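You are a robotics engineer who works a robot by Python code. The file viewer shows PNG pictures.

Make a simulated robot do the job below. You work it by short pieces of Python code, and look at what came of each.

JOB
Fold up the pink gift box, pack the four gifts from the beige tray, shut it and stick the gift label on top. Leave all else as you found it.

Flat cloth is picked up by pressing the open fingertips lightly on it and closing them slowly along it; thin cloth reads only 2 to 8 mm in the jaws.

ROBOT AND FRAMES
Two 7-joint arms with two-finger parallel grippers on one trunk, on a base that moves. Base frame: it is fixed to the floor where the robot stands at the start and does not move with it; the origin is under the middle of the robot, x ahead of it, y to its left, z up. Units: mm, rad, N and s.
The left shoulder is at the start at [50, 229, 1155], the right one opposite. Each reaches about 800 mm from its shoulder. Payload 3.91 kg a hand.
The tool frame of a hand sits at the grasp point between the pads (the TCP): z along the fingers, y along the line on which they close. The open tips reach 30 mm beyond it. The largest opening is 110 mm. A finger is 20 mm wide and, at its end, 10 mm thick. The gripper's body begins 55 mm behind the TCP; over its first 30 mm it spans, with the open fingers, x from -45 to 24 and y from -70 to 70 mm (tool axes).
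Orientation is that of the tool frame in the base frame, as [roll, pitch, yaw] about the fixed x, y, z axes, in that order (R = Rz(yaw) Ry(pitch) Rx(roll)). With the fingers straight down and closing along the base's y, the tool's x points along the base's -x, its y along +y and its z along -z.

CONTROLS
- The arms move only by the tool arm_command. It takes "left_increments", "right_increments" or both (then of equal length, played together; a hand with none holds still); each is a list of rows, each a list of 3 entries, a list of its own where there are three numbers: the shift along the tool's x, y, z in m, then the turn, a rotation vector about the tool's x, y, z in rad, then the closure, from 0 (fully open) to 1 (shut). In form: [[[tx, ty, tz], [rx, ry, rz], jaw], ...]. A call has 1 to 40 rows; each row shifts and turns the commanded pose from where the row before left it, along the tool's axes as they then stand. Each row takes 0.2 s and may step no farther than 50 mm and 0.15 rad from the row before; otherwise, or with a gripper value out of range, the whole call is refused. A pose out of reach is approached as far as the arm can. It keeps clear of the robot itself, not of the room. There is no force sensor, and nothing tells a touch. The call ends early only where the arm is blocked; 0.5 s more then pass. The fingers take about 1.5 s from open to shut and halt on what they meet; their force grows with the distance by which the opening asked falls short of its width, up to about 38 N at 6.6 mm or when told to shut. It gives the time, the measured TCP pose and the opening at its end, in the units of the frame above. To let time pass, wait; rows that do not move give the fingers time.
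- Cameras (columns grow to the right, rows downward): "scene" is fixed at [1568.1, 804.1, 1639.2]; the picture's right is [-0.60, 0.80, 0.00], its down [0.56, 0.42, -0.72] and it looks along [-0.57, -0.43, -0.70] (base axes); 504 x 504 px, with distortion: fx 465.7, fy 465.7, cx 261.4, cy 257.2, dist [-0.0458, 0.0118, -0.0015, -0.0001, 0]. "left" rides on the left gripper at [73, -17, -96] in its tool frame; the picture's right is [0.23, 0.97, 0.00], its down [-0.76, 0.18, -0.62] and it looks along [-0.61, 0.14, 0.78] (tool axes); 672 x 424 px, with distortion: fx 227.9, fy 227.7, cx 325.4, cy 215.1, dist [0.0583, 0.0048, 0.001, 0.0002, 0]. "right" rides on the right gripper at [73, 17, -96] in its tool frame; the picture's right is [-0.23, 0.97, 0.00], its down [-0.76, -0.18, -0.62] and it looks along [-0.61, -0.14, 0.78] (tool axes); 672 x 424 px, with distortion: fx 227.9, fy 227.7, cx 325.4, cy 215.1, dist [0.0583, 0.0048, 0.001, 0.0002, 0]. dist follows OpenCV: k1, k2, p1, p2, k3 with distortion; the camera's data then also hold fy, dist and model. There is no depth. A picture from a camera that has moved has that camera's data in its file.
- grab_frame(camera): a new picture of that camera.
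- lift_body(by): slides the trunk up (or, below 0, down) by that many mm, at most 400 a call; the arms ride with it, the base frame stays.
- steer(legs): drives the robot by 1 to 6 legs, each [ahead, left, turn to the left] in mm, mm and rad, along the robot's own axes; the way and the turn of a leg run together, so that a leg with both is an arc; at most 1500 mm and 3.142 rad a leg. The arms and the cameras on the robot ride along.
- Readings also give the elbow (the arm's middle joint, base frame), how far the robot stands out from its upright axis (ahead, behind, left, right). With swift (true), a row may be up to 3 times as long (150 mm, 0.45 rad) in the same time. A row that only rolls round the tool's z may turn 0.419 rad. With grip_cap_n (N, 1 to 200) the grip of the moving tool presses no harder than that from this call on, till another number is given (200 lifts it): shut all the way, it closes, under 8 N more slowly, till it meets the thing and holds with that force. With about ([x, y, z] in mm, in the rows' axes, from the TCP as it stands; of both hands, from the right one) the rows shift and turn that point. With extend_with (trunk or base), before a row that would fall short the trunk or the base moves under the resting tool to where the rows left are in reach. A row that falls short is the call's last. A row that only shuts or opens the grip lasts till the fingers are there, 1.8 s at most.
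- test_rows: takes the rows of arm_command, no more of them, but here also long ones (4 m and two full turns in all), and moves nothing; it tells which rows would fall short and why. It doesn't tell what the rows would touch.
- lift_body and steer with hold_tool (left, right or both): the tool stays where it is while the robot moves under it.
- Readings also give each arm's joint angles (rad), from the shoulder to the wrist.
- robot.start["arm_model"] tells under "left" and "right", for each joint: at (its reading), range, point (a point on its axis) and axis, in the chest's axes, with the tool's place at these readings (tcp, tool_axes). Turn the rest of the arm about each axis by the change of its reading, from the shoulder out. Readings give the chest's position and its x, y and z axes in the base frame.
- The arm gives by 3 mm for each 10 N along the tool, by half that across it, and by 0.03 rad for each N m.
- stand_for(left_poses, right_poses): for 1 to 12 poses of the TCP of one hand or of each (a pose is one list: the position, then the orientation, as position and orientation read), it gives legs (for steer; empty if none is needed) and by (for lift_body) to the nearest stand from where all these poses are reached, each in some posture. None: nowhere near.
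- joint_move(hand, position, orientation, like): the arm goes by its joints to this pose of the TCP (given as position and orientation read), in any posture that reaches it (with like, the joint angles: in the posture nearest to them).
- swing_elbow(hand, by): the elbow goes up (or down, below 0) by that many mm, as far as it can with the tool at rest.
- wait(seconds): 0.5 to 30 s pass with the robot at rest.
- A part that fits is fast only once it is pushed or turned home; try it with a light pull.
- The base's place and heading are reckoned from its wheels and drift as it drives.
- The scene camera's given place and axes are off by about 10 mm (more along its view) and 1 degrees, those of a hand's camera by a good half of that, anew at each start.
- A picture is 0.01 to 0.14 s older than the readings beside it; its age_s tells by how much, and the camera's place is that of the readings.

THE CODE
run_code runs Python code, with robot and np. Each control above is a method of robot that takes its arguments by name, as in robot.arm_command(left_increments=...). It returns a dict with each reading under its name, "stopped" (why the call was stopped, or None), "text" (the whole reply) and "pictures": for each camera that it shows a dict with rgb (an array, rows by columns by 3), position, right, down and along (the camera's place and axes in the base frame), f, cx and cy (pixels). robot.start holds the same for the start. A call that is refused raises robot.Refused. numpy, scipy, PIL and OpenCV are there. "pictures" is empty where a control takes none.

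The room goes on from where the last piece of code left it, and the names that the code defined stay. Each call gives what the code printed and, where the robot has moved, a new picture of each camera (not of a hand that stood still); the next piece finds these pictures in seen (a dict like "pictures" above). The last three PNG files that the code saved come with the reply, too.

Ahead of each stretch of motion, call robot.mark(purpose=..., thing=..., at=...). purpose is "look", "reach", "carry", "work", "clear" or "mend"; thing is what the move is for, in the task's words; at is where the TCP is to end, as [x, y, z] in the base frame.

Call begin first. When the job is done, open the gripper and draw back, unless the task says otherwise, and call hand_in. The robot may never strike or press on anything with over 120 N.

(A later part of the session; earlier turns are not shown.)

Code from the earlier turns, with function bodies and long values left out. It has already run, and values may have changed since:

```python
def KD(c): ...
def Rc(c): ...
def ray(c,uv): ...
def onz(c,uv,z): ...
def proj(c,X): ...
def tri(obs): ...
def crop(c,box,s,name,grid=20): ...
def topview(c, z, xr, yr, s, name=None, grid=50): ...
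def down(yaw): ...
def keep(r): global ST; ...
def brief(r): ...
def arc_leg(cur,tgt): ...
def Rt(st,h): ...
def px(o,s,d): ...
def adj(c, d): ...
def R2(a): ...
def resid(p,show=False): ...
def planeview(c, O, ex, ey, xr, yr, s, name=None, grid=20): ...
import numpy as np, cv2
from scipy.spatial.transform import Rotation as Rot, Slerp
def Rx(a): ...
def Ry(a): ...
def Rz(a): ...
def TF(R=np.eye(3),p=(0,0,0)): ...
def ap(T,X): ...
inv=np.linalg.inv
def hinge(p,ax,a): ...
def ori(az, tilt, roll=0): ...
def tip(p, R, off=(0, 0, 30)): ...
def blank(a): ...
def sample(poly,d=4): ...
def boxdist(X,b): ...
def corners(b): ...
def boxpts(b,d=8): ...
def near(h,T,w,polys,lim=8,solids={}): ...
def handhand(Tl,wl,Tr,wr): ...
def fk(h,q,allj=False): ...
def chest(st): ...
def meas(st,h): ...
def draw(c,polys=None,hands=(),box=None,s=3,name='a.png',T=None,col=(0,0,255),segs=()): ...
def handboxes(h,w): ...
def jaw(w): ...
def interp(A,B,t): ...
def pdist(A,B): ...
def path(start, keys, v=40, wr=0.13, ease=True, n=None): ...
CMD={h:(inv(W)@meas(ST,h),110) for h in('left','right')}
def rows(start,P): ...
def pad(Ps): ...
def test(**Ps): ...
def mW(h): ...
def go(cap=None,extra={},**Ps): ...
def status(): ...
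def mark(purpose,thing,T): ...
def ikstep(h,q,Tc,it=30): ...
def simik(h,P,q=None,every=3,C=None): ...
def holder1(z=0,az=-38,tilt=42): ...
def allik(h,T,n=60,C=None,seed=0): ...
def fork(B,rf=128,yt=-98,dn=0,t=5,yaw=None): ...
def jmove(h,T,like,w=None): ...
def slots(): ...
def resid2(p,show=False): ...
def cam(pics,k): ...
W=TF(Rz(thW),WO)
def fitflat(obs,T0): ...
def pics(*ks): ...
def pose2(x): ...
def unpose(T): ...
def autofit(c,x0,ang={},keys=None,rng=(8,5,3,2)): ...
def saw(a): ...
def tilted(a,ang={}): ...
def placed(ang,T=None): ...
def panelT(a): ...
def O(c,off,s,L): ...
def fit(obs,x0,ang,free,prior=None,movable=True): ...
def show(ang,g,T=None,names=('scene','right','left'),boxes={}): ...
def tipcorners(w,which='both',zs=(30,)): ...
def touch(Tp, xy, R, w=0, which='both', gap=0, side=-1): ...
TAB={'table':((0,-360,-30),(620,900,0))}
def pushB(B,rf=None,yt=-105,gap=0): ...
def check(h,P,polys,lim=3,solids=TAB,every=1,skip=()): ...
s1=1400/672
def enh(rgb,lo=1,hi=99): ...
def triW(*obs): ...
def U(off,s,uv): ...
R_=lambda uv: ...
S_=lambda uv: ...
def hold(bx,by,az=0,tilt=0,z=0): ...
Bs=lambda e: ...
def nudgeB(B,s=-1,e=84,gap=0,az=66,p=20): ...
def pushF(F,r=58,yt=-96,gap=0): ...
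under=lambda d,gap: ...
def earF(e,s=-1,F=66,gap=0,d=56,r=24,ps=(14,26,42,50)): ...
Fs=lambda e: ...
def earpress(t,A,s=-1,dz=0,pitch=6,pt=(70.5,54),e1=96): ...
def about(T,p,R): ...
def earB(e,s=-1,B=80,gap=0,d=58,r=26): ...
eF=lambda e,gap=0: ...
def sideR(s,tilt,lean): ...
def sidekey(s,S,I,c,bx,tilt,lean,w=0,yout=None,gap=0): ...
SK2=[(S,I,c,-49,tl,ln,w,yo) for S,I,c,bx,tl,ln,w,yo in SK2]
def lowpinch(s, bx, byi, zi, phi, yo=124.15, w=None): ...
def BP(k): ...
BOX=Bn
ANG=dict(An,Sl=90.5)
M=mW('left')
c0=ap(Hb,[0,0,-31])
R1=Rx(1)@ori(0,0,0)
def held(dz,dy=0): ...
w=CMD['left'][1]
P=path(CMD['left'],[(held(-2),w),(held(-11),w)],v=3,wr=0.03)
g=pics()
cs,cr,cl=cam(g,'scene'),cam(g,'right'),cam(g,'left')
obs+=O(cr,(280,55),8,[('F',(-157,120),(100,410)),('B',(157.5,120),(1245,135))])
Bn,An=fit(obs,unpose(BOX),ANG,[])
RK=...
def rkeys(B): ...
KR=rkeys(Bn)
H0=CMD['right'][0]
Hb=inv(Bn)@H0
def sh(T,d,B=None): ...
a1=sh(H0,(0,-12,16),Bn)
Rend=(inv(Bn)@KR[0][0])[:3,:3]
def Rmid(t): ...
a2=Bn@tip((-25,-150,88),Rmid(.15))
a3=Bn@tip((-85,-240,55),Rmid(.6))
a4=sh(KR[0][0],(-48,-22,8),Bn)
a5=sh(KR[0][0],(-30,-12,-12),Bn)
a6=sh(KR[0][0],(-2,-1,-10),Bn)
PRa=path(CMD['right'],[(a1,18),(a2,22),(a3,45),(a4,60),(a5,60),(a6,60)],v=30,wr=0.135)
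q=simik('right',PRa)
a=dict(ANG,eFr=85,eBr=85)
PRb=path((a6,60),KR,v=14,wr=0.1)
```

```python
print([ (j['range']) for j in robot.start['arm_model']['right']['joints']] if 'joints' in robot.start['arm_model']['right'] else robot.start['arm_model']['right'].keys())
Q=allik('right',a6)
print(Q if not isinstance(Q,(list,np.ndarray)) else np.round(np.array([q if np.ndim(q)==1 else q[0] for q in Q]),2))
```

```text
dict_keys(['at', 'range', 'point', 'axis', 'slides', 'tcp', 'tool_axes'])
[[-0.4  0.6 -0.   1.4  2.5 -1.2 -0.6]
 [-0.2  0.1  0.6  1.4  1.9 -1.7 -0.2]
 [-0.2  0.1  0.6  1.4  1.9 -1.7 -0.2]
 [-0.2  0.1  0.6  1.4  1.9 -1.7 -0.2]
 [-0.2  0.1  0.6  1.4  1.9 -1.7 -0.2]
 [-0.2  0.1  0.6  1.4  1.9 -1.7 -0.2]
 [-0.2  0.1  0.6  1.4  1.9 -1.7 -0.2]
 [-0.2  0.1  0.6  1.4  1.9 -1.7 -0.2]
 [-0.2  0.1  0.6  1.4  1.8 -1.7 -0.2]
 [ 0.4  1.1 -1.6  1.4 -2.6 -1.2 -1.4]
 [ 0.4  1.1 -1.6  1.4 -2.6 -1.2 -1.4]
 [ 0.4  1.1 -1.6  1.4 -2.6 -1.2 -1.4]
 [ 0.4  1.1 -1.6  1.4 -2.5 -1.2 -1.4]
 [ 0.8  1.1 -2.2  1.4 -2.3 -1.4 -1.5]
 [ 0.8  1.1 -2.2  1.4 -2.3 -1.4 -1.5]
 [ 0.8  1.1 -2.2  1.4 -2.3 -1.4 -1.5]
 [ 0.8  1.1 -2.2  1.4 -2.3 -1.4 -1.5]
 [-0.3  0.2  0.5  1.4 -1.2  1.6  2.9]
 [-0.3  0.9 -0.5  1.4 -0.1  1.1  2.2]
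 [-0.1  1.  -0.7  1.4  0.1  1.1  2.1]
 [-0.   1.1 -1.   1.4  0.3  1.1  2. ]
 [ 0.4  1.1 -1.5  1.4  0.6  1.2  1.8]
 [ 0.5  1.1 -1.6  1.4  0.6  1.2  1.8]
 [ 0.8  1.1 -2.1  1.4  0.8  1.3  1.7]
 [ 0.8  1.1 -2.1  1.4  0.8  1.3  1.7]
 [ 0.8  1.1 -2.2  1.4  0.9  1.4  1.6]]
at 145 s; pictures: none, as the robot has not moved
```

```python
def sidekey2(s,S,I,c,bx,tilt,lean,w=0,yout=None,roll=0):
    n='l' if s>0 else 'r';which='-' if s>0 else '+';R=sideR(s,tilt,lean)@Rz(roll)
    Tp=panelT({'S'+n:S,'I'+n:I})['I'+n];f=lambda w:touch(Tp,(bx,s*(207.3+c)),R,w,which,0)
    if yout is not None:
        for _ in range(6):
            yo=(s*ap(f(w),tipcorners(w,'+' if s>0 else '-'))[:,1]).min();w+=(yout-yo)
    return f(w),float(w)
for r_ in(40,-40): print(r_,sidekey2(-1,*RK[0],roll=r_)[0][:3,0])
ROLL=[45,42,36,27,18,9,3]+[0]*8
sg=1 if sidekey2(-1,*RK[0],roll=40)[0][2,0]>0 else -1
def rkeys(B): return [(B@T,w) for T,w in [sidekey2(-1,*k,roll=sg*r) for k,r in zip(RK,ROLL)]]
KR=rkeys(Bn)
Rend=(inv(Bn)@KR[0][0])[:3,:3]
a1=sh(H0,(0,-10,18),Bn)
a2=Bn@tip((-22,-150,98),Rmid(.15))
a3=Bn@tip((-95,-240,60),Rmid(.6))
a4=sh(KR[0][0],(-50,-24,10),Bn)
a5=sh(KR[0][0],(-32,-13,-12),Bn)
a6=sh(KR[0][0],(-2,-1,-10),Bn)
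PRa=path(CMD['right'],[(a1,18),(a2,22),(a3,45),(a4,60),(a5,60),(a6,60)],v=28,wr=0.135)
print(len(PRa));q=simik('right',PRa);
a=dict(ANG,eFr=85,eBr=85);check('right',PRa,placed(a,Bn),8,TAB)
PRb=path((a6,60),KR,v=14,wr=0.1);print(len(PRb));simik('right',PRb,q=q)
test(right=PRa+path((a6,60),KR,v=24,wr=0.14))
for (T,w),k in zip(KR,RK):
    print(k[:2],T[:3,3],round(w,1),near('right',T,w,placed(dict(a,Sr=k[0],Ir=k[1]),Bn),8,TAB),handhand(*CMD['left'],T,w))
```

```text
40 [-0.7  0.2  0.7]
-40 [-0.7  0.4 -0.6]
16
0 [0.48, 0.86, -0.88, 1.75, -0.7, 0.88, -1.6] 0.0 0.0 el [ 161. -453. -184.]
3 [0.3, 1.06, -0.71, 1.83, -0.55, 0.92, -1.81] 0.0 0.0 el [ 112. -494. -150.]
6 [-0.19, 1.25, -0.44, 1.93, -0.28, 0.86, -2.35] 0.0 0.0 el [  48. -520. -108.]
9 [-0.73, 1.09, -0.02, 1.9, -0.26, 0.96, -2.76] 0.0 0.0 el [ -30. -504. -120.]
12 [-0.66, 0.5, 0.21, 1.64, -0.7, 1.31, -2.85] 0.0 0.0 el [-100. -380. -226.]
15 [-0.43, 0.32, 0.27, 1.51, -0.94, 1.4, -2.73] 0.0 0.0 el [ -56. -331. -274.]
0 [ 21.8 -98.2  86.9] {'f-r:eFr': 7.5, 'f+c:eBr': 7.9}
28
0 [-0.44, 0.3, 0.29, 1.54, -0.96, 1.4, -2.7] 0.0 0.0 el [ -57. -327. -275.]
3 [-0.48, 0.31, 0.35, 1.72, -1.02, 1.35, -2.66] 0.0 0.0 el [ -68. -329. -269.]
6 [-0.51, 0.35, 0.37, 1.93, -1.13, 1.27, -2.63] 0.0 0.0 el [ -74. -342. -262.]
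9 [-0.5, 0.42, 0.36, 2.13, -1.31, 1.18, -2.57] 0.0 0.0 el [ -68. -363. -254.]
12 [-0.43, 0.54, 0.28, 2.3, -1.55, 1.13, -2.44] 0.0 0.0 el [ -42. -393. -247.]
15 [-0.23, 0.67, 0.09, 2.4, -1.82, 1.18, -2.24] 0.0 0.0 el [  14. -423. -240.]
18 [0.09, 0.72, -0.2, 2.45, -2.04, 1.39, -2.04] 0.0 0.0 el [  92. -431. -232.]
21 [0.42, 0.67, -0.52, 2.4, -2.16, 1.69, -1.88] 0.0 0.0 el [ 169. -413. -221.]
24 [0.81, 0.65, -0.95, 2.25, -2.09, 1.78, -1.68] 0.0 0.0 el [ 245. -403. -168.]
27 [1.06, 0.62, -1.32, 2.13, -2.02, 1.74, -1.58] 0.0 0.0 el [ 283. -393. -124.]
every row is in reach
(0, 0) [ -86.2 -261.   -37.5] 60.0 {'f+t:Ir': 1.8, 'f+r:Ir': 1.0} 312.7
(8, 5) [ -84.2 -262.7  -15.1] 60.0 {'f+t:Ir': 1.8, 'f+r:Ir': 5.7} 305.5
(22, 9) [ -79.4 -258.6   19.9] 60.0 {'f+t:Ir': 1.5} 292.0
(40, 11) [ -70.7 -243.1   58.7] 60.0 {'f+t:Ir': 2.2} 269.1
(58, 12) [ -60.9 -218.2   89.8] 60.0 {'f+t:Ir': 1.8} 233.7
(75, 13) [ -49.3 -188.2  110.6] 60.0 {'f+t:Ir': 1.5} 194.7
(90, 14) [ -39.2 -158.1  121.2] 60.0 {'f+t:Ir': 1.7} 159.2
(90, 35) [ -34.2 -143.6  123. ] 62.0 {'f+t:Ir': 1.4} 142.2
(90, 55) [ -31.  -131.6  119.2] 64.0 {'f+t:Ir': 1.2} 129.5
(90, 75) [ -28.7 -124.8  111.6] 68.3 {'f+t:Ir': 1.4} 122.3
(90, 92) [ -25.9 -115.1  105.7] 57.5 {'f+t:Ir': 1.6} 113.8
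(90, 108) [ -23.8 -109.4   97.6] 48.0 {'f-t:eFr': 5.1, 'f-t:Sr': 5.3, 'f+t:Ir': 1.6} 101.7
(90, 125) [ -22.9 -107.6   87. ] 44.0 {'f-t:eFr': 3.3, 'f-t:Sr': 3.6, 'f-r:Sr': 6.5, 'f+t:Ir': 1.9} 94.8
(90, 142) [ -22.5 -108.2   75.8] 38.4 {'f-t:eFr': 3.2, 'f-r:eFr': 4.8, 'f-t:Sr': 3.5, 'f-r:Sr': 4.8, 'f+t:Ir': 1.7} 91.5
(90, 158) [ -23.  -110.8   65.7] 29.0 {'f-t:eFr': 2.6, 'f-r:eFr': 2.8, 'f-t:Sr': 3.0, 'f-r:Sr': 3.0, 'f+t:Ir': 1.6} 90.8
at 145 s; pictures: scene
```

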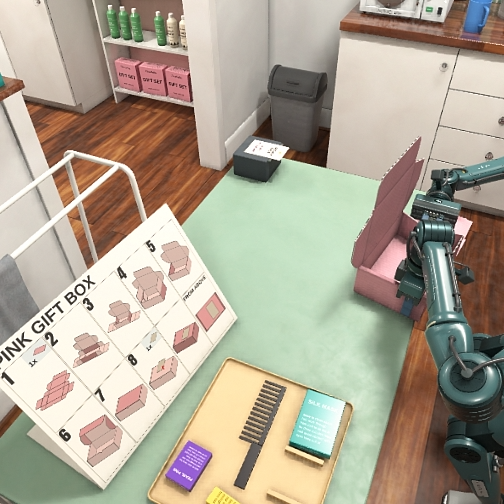

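```python
for uv in[(340,185),(420,195),(504,210)]: print('cabinet foot',ap(inv(W),onz(cs,uv,0)))
Lh=sh(CMD['left'][0],(0,0,4))
P1=path(CMD['right'],[(a1,18),(a2,22)],v=22,wr=0.135)
PLh=path(CMD['left'],[(Lh,CMD['left'][1])],n=len(P1))
mark('clear','gift box: let go of the right ears',a2)
go(right=P1,left=PLh)
g=pics();cs,cr,cl=cam(g,'scene'),cam(g,'right'),cam(g,'left')
BOX=Bn;ANG.update(eFr=85,eBr=85);show(ANG,g,boxes={'scene':(300,110,504,420),'right':(0,0,672,424)})
```

```text
cabinet foot [[  550.5 -1422.   -819.5]]
cabinet foot [[   95.9 -1511.   -819.5]]
cabinet foot [[ -364.  -1559.1  -819.5]]
left W [ 22.8 114.4  44. ] err [2.1 0.3 2.9] rot [-0.3 -0.3 -0.2] w 9.8 q [1.02, 0.63, -1.26, 1.96, 1.14, -1.7, 1.09]
right W [  -4.1 -183.5  102.3] err [ 0.9 -0.1  1.3] rot [-0.3  0.   0. ] w 22.0 q [0.27, 1.12, -0.69, 1.84, -0.5, 0.92, -1.86]
t 147.1 chest [-376.3    4.5  334.9]
at 147 s; pictures: scene, right, a.png, b.png, c.png
```

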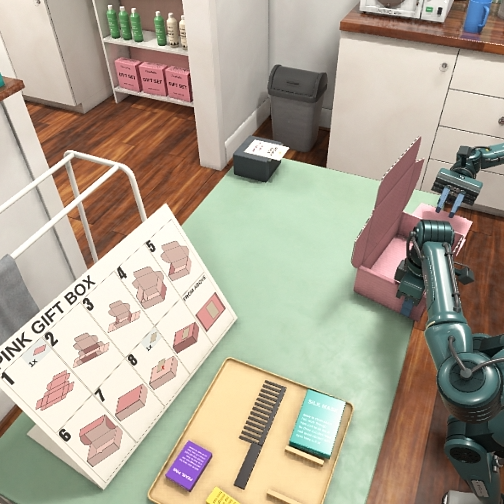

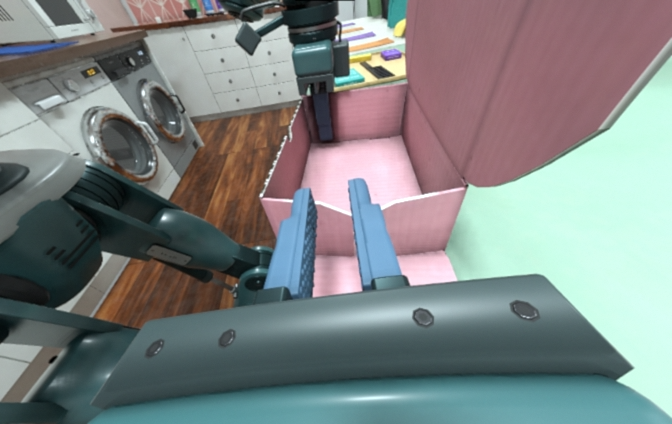

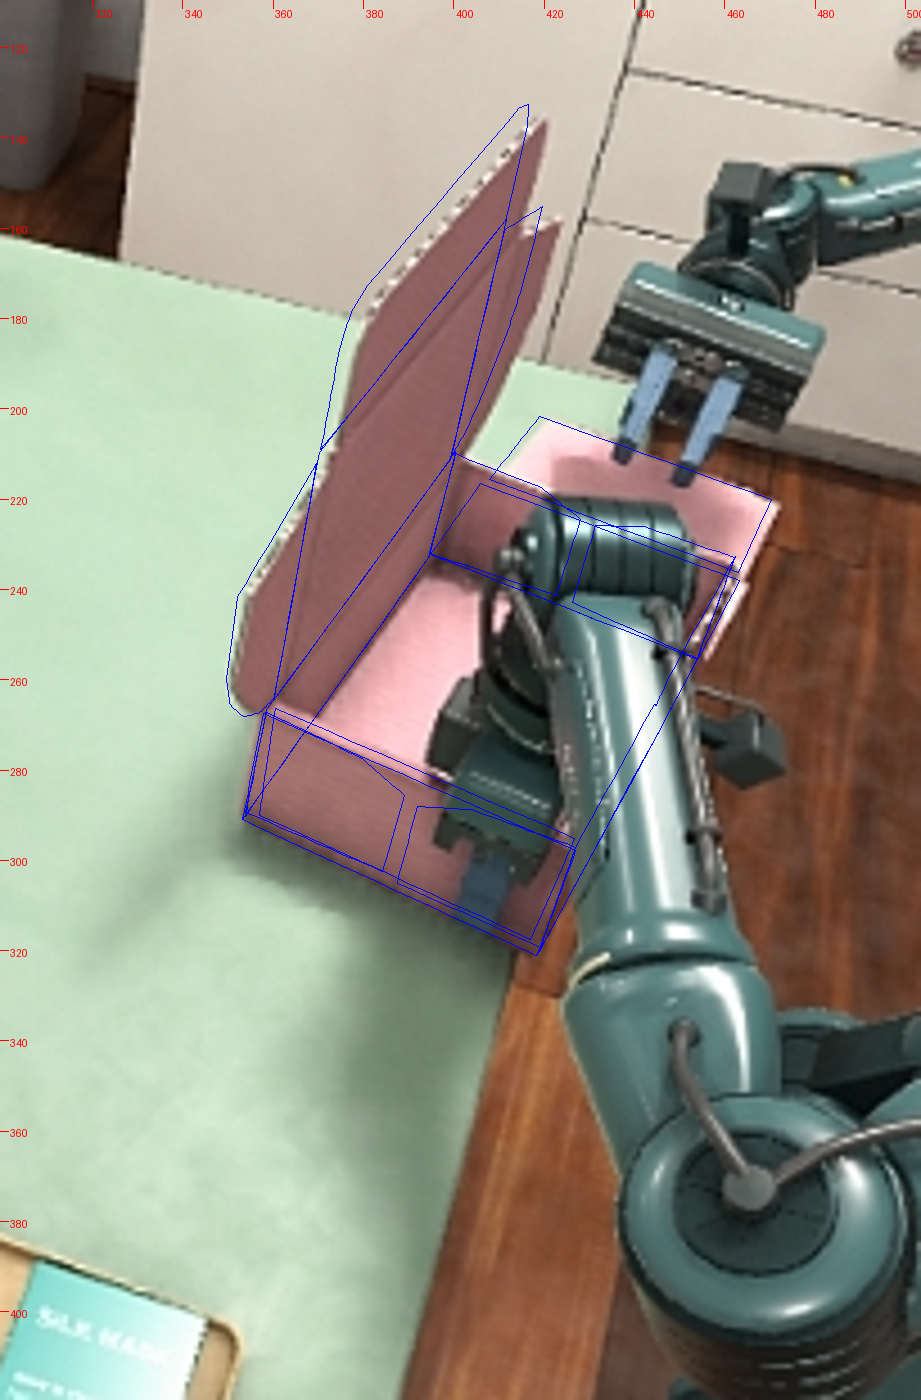

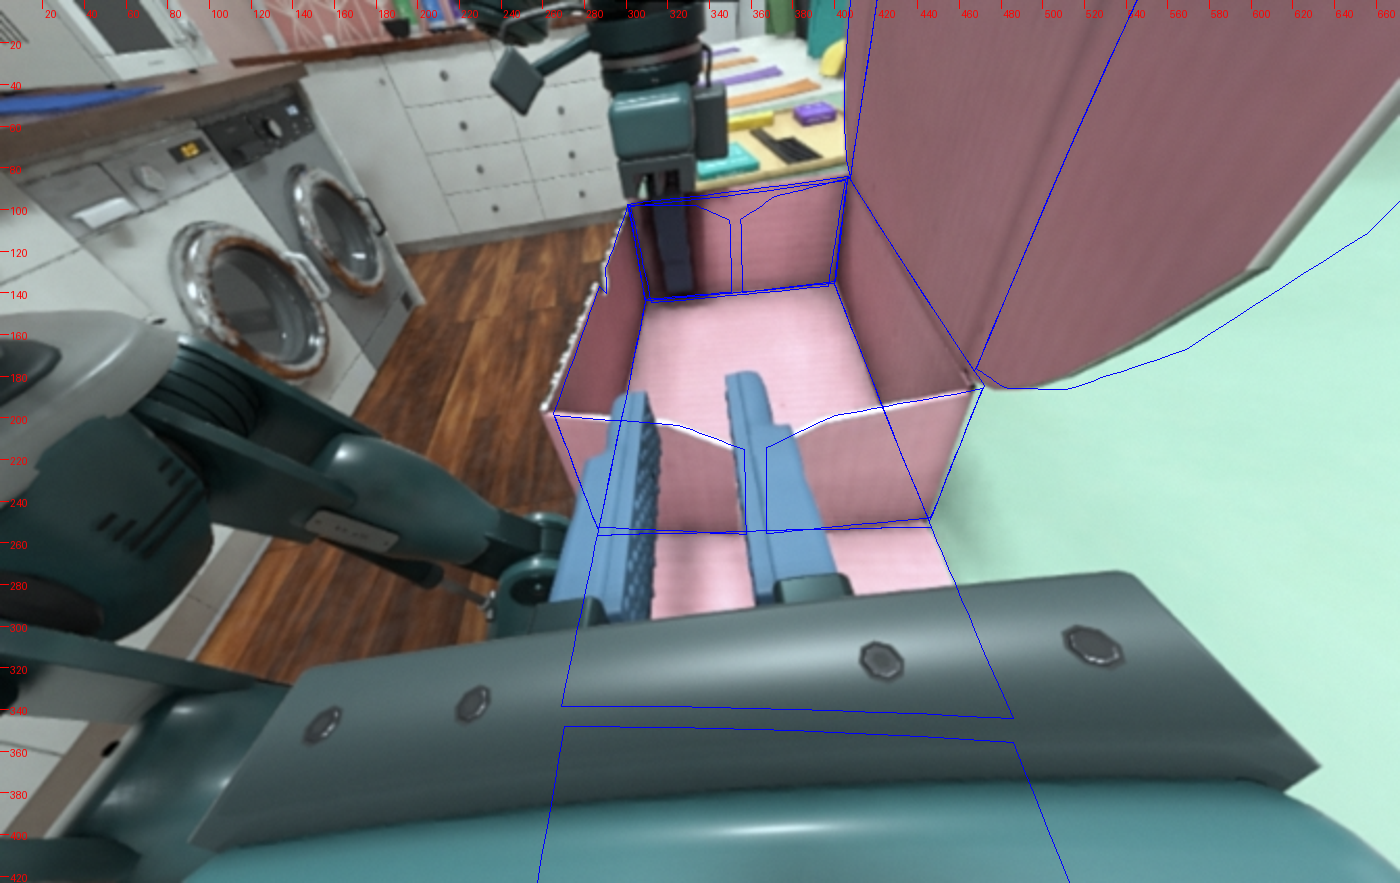

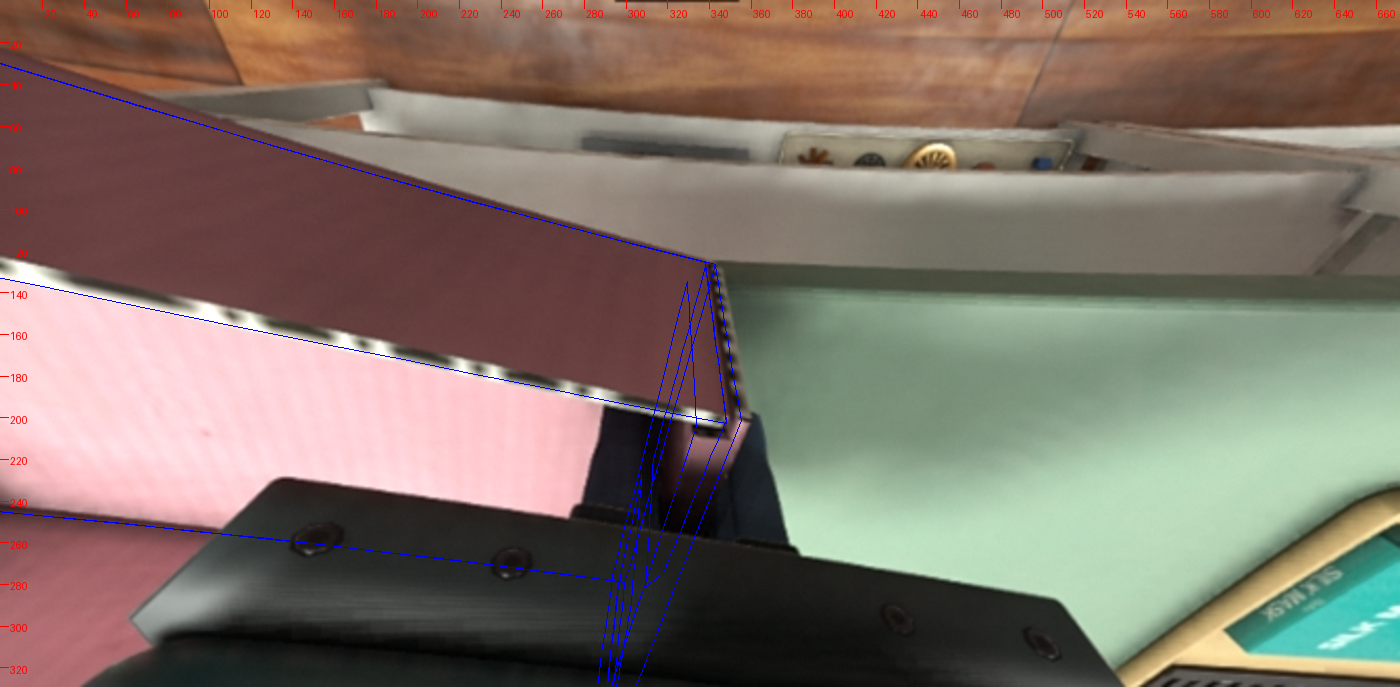

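```python
obs=O(cs,(300,110),1400/310,[('Ir',(-73,-283.6),(780,504)),('Ir',(73,-283.6),(546,421)),('Dr',(281,-184),(563,218)),('T',(385,-88),(545,120))][:3])
obs+=O(cr,(0,0),s1,[('F',(-157,-120),(544,409)),('B',(157.5,-120),(978,388)),('base',(79,-122),(930,520)),('B',(157.5,120),(848,175)),('F',(-157,120),(628,203)),('eFr',(-151.6,-169.6),(680,424)),('eBr',(151.6,-169.6),(830,419))])
obs+=O(cl,(0,0),s1,[('Sl',(-79,200.5),(745,415)),('base',(-79,123),(717,264))])
Bn,An=fit(obs,unpose(BOX),ANG,['F','B','L','eFr','eBr'])
show(An,g,T=Bn,boxes={'scene':(300,110,504,420),'right':(200,50,672,300)},names=('scene','right'))
```

```text
pose [ 46.  -10.  -10.7] {'F': 91.1, 'B': 90.3, 'L': 3.5, 'eFr': 86.6, 'eBr': 83.3} 
res [-0.9 -0.5 -0.4 -0.7  0.3 -1.1  3.2  2.1  0.  -0.8 -1.8  2.9 -0.6  0.7  0.2  0.5 -1.9 -0.2  0.2 -0.1  0.1  1.   0.2 -0.7]
at 147 s; pictures: a.png, b.png
```

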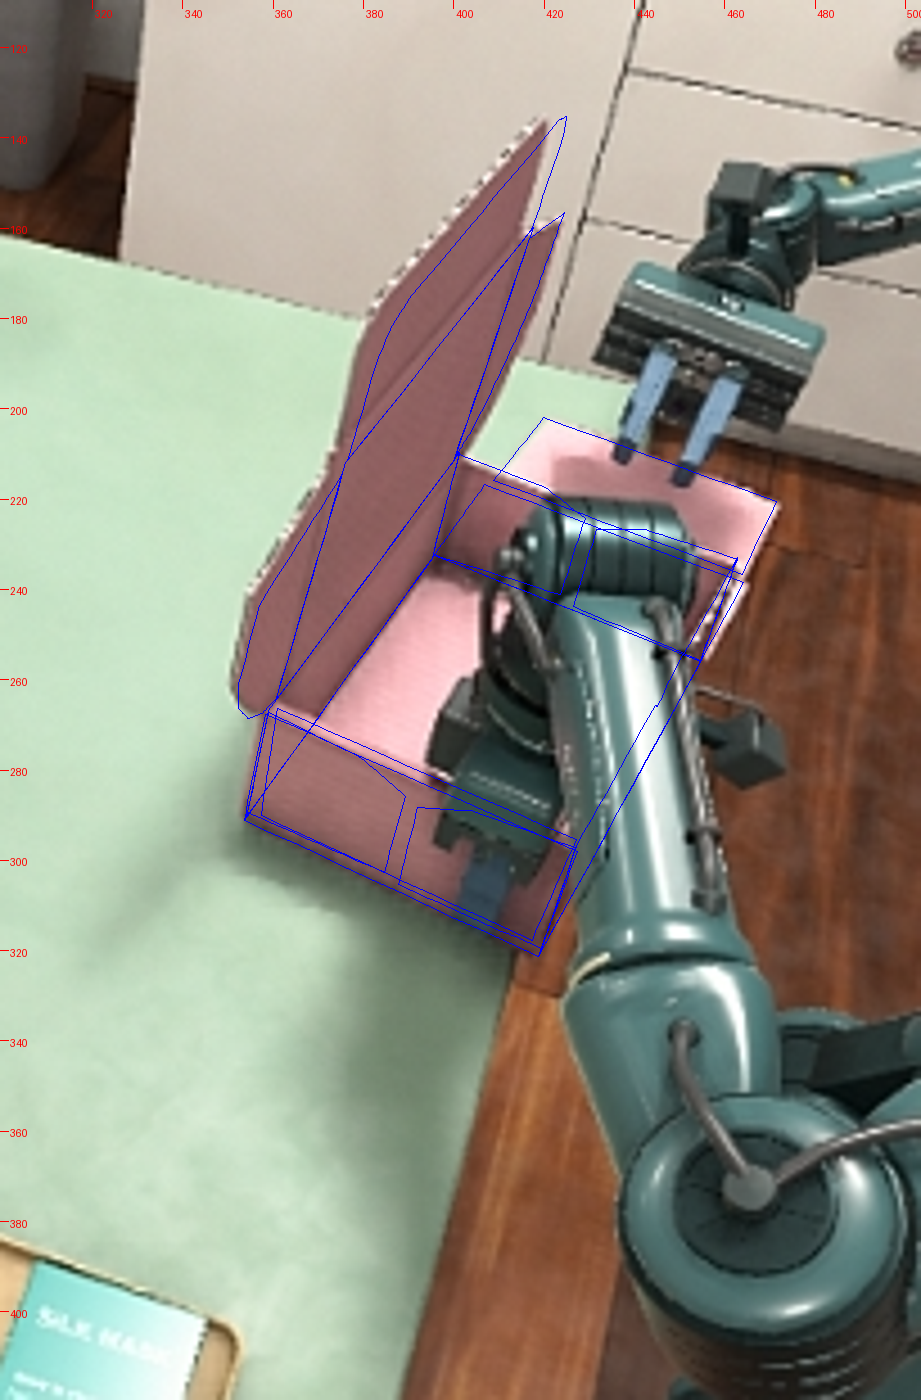

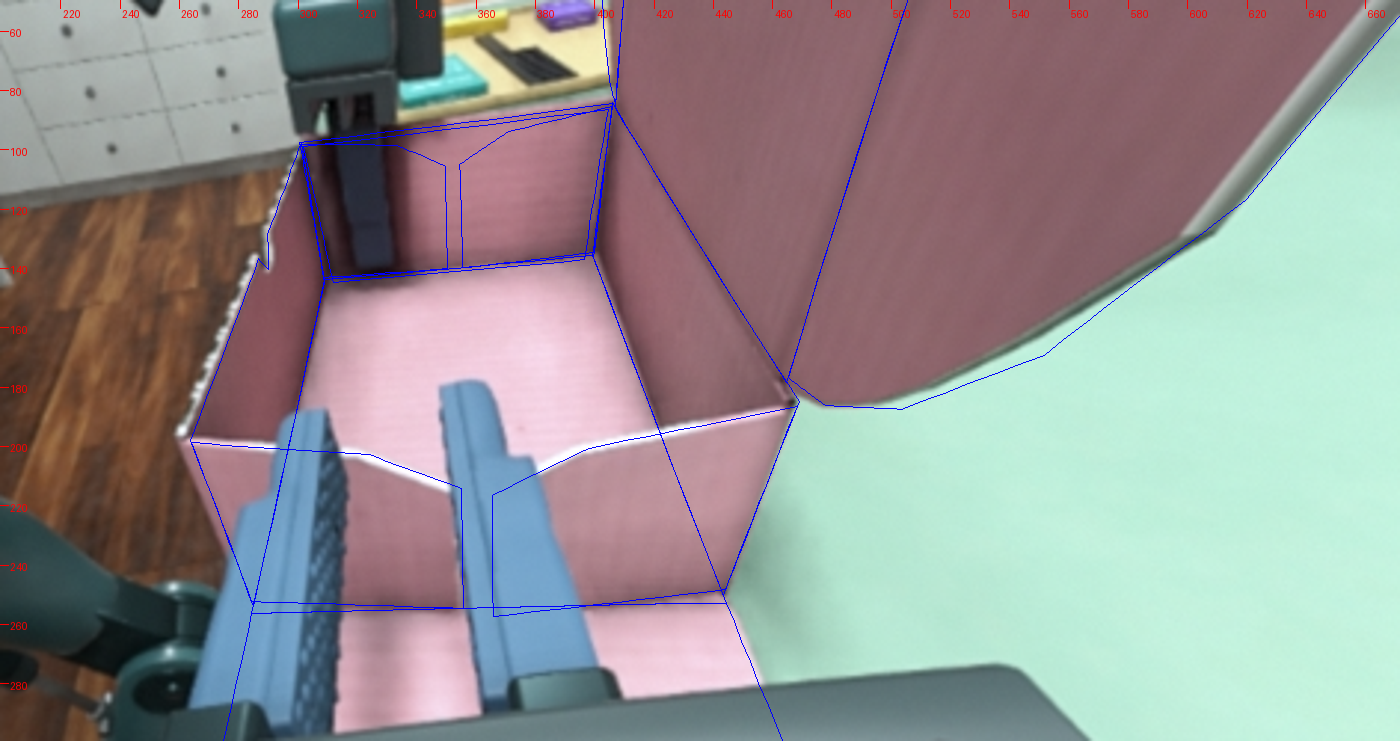

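```python
BOX=pose2([45.5,-10,-10.9]);ANG=dict(An,L=1.2,F=90)
RK[0]=(0,0,48,-51,22,100,60,None);RK[1]=(8,5,48,-50,22,98,60,None)
KR=rkeys(BOX)
Rend=(inv(BOX)@KR[0][0])[:3,:3]
a3=BOX@tip((-95,-240,60),Rmid(.6))
a4=sh(KR[0][0],(-50,-24,10),BOX);a5=sh(KR[0][0],(-32,-13,-12),BOX);a6=sh(KR[0][0],(-2,-1,-10),BOX)
PRa=path(CMD['right'],[(a3,45),(a4,60),(a5,60),(a6,60)],v=26,wr=0.135)
check('right',PRa,placed(ANG),8,TAB);test(right=PRa)
mark('reach','gift box: right side panel',a6)
go(right=PRa)
g=pics();cs,cr,cl=cam(g,'scene'),cam(g,'right'),cam(g,'left')
show(ANG,g,boxes={'scene':(300,110,504,420),'right':(0,0,672,424)},names=('scene','right'))
```

```text
every row is in reach
left W [ 22.8 114.3  43.9] err [2.1 0.1 2.8] rot [-0.4 -0.3 -0.2] w 9.8 q [1.02, 0.63, -1.26, 1.96, 1.14, -1.7, 1.09]
right W [ -90.4 -260.6  -48.4] err [ 0.9 -1.7 -0.1] rot [ 0.   0.1 -0.1] w 60.2 q [-0.47, 0.48, 0.08, 1.48, -0.68, 1.29, -2.88]
t 150.2 chest [-376.3    4.5  334.9]
at 150 s; pictures: scene, right, a.png, b.png
```

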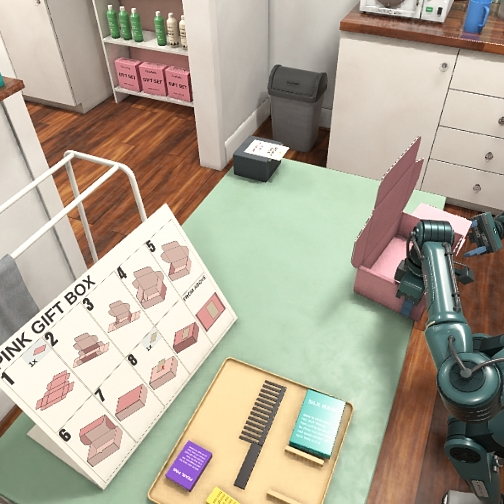

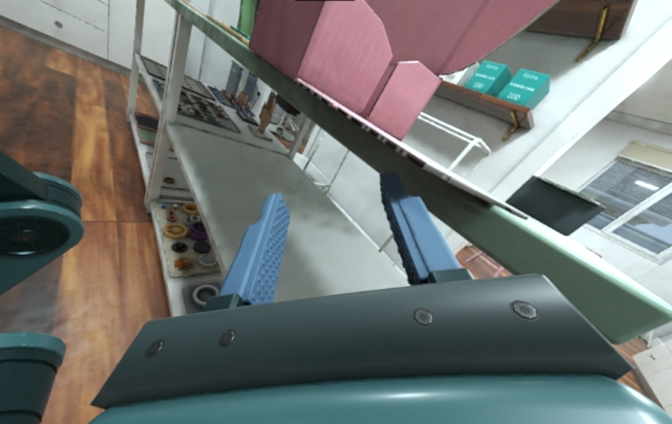

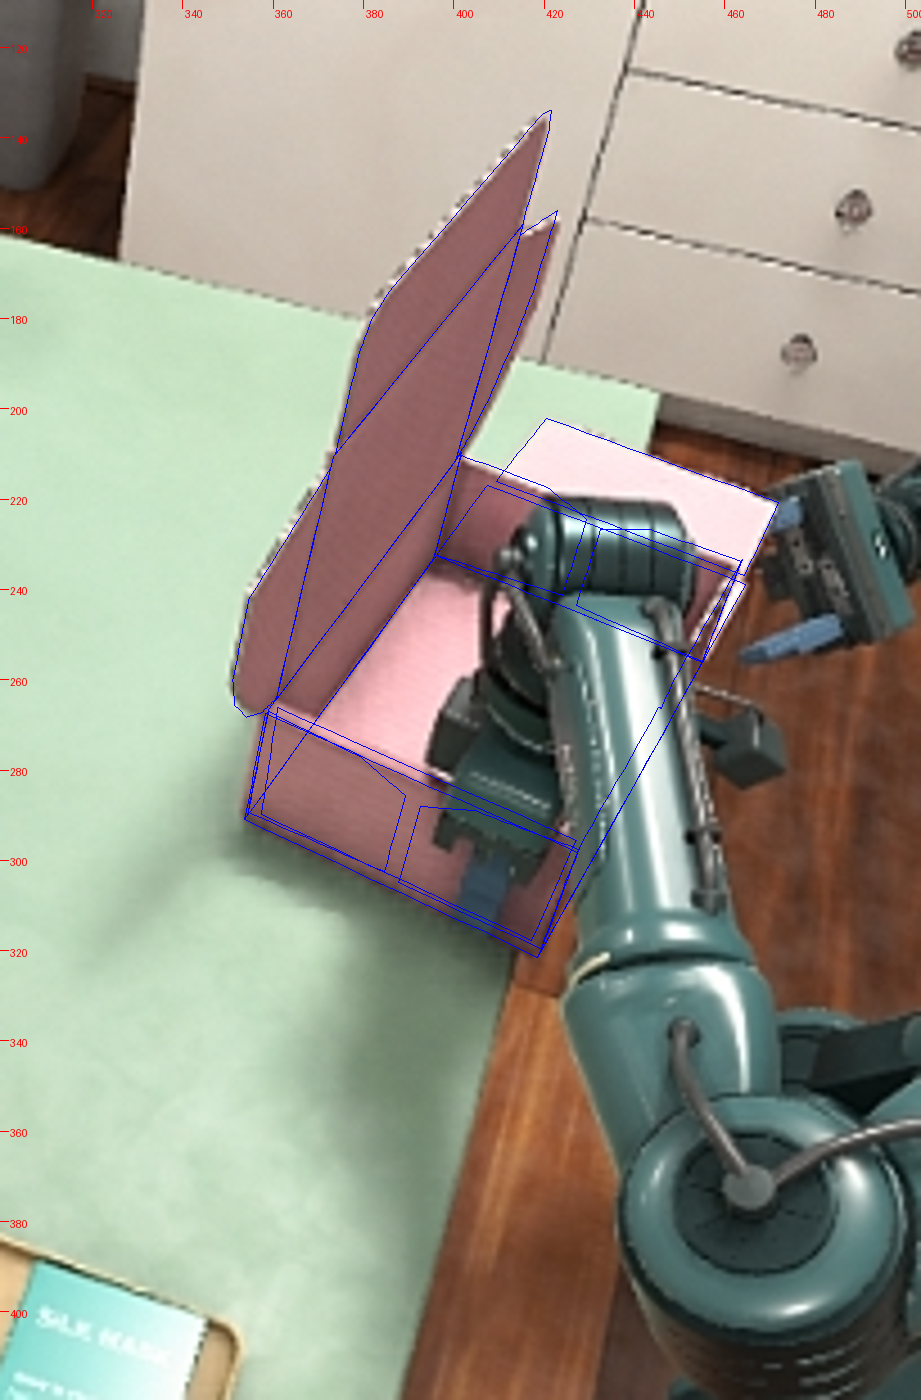

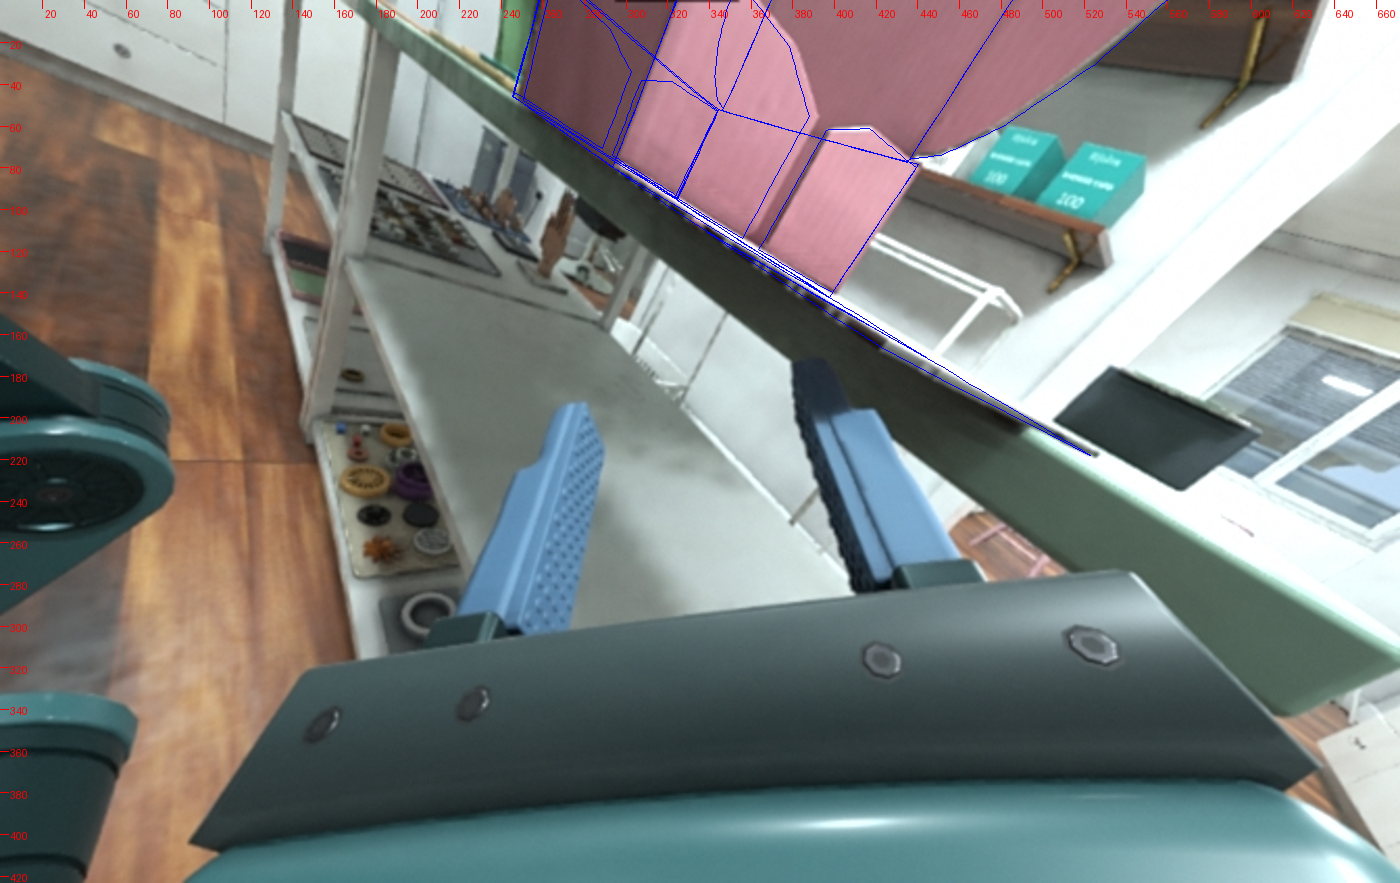

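```python
P=path(CMD['right'],KR[:5],v=13,wr=0.1);print(len(P));test(right=P)
mark('work','gift box: raise right side wall',P[-1][0])
go(right=P)
g=pics();cs,cr,cl=cam(g,'scene'),cam(g,'right'),cam(g,'left')
ANG.update(Sr=58,Ir=12)
show(ANG,g,boxes={'scene':(300,110,504,420),'right':(0,0,672,424)},names=('scene','right'))
```

```text
13
every row is in reach
left W [ 23.  114.1  43.8] err [ 2.3 -0.   2.7] rot [-0.4 -0.3 -0.2] w 9.7 q [1.02, 0.63, -1.26, 1.96, 1.14, -1.71, 1.09]
right W [ -62.9 -218.2   90. ] err [ 1.7 -1.2  0.2] rot [ 0.1 -0.2 -0.4] w 60.1 q [-0.65, 0.85, 0.22, 2.25, -1.17, 0.73, -2.64]
t 153.2 chest [-376.2    3.9  335.4]
at 153 s; pictures: scene, right, a.png, b.png
```

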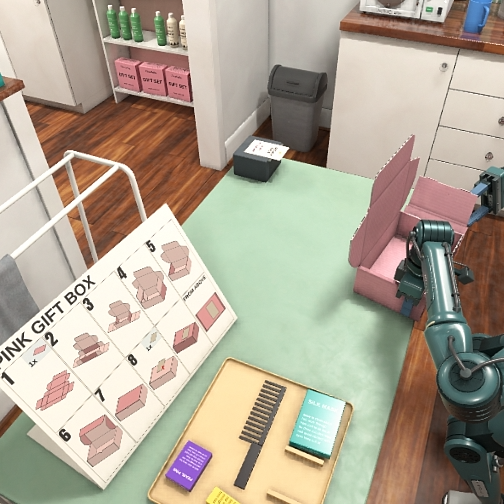

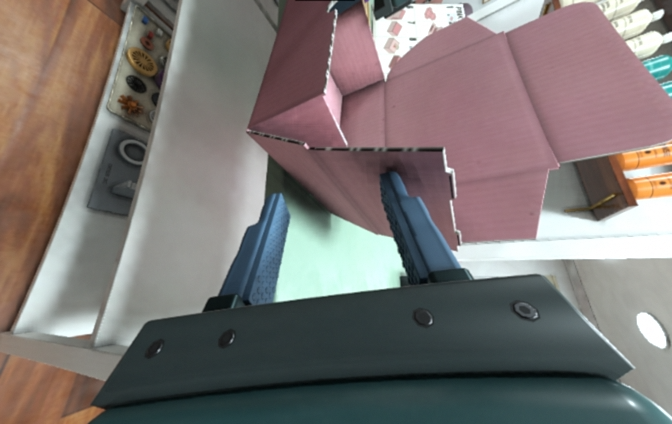

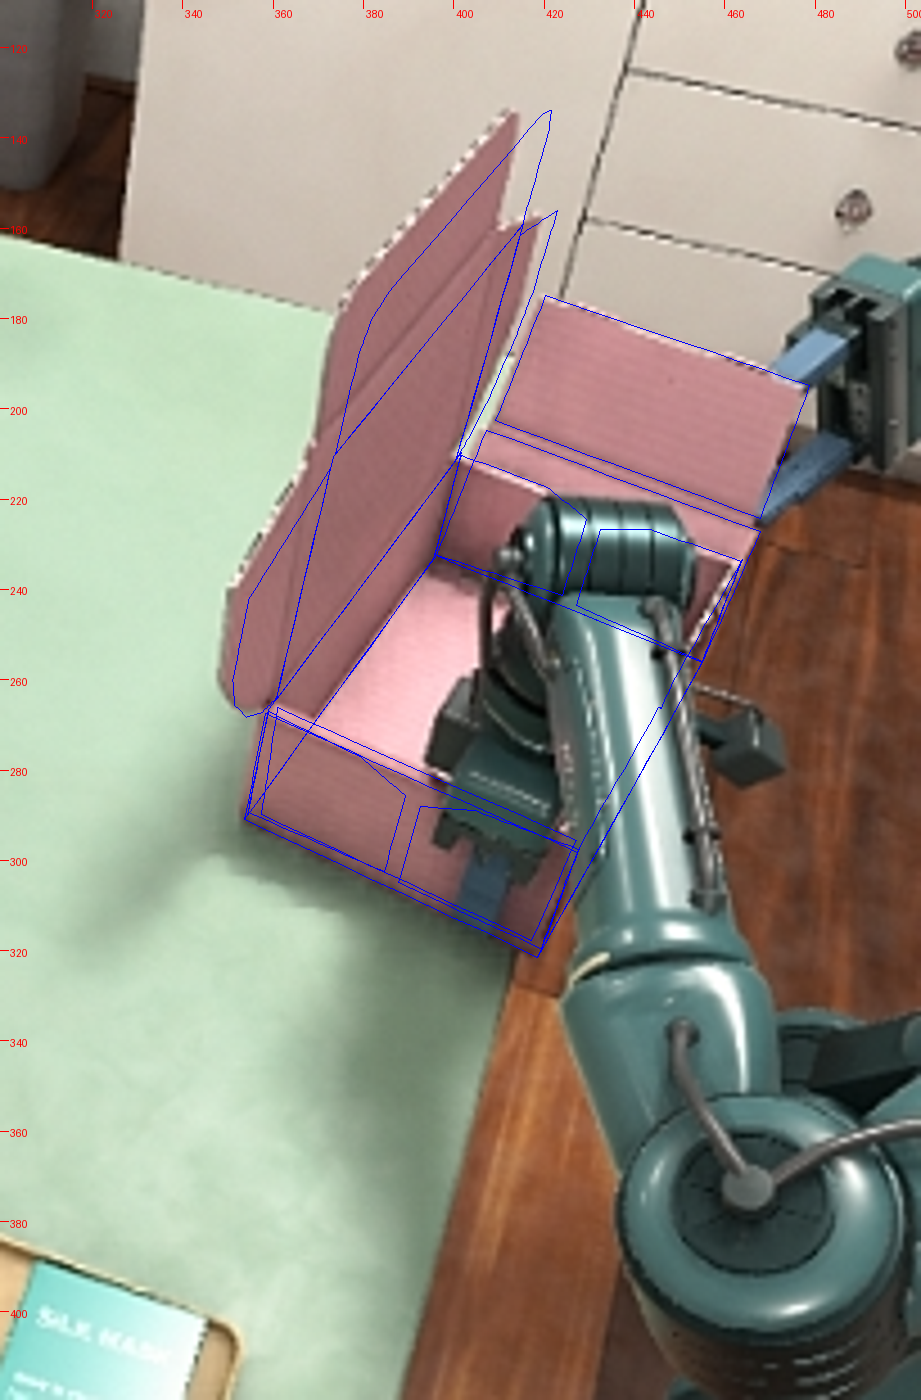

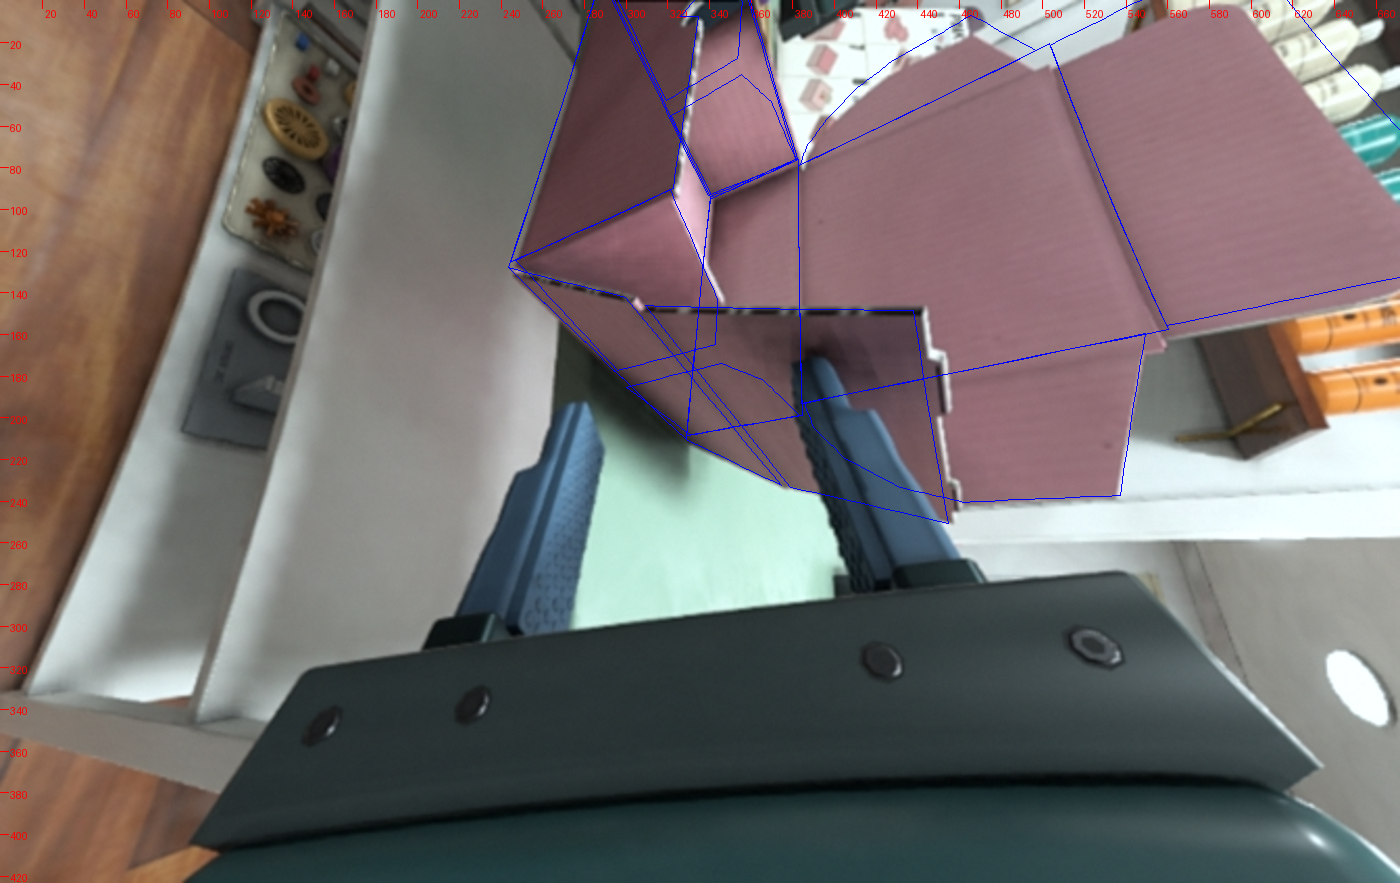

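```python
P=path(CMD['right'],KR[5:11],v=12,wr=0.09);print(len(P));test(right=P)
mark('work','gift box: raise right side wall and roll it in',P[-1][0])
go(right=P)
g=pics();cs,cr,cl=cam(g,'scene'),cam(g,'right'),cam(g,'left')
ANG.update(Sr=90,Ir=92,eFr=90,eBr=90,B=88,L=0)
show(ANG,g,boxes={'scene':(300,110,504,420),'right':(100,0,672,330)})
```

```text
18
every row is in reach
left W [ 23.  114.6  43.8] err [2.3 0.5 2.7] rot [-0.4 -0.2 -0.1] w 9.4 q [1.02, 0.63, -1.26, 1.96, 1.14, -1.71, 1.09]
right W [ -29.  -115.   105.6] err [-0.3 -0.8 -0.1] rot [-0.  -0.2 -0.1] w 57.5 q [0.73, 0.66, -0.85, 2.31, -2.12, 1.78, -1.69]
t 157.2 chest [-376.4    4.1  335.6]
at 157 s; pictures: scene, right, a.png, b.png, c.png
```

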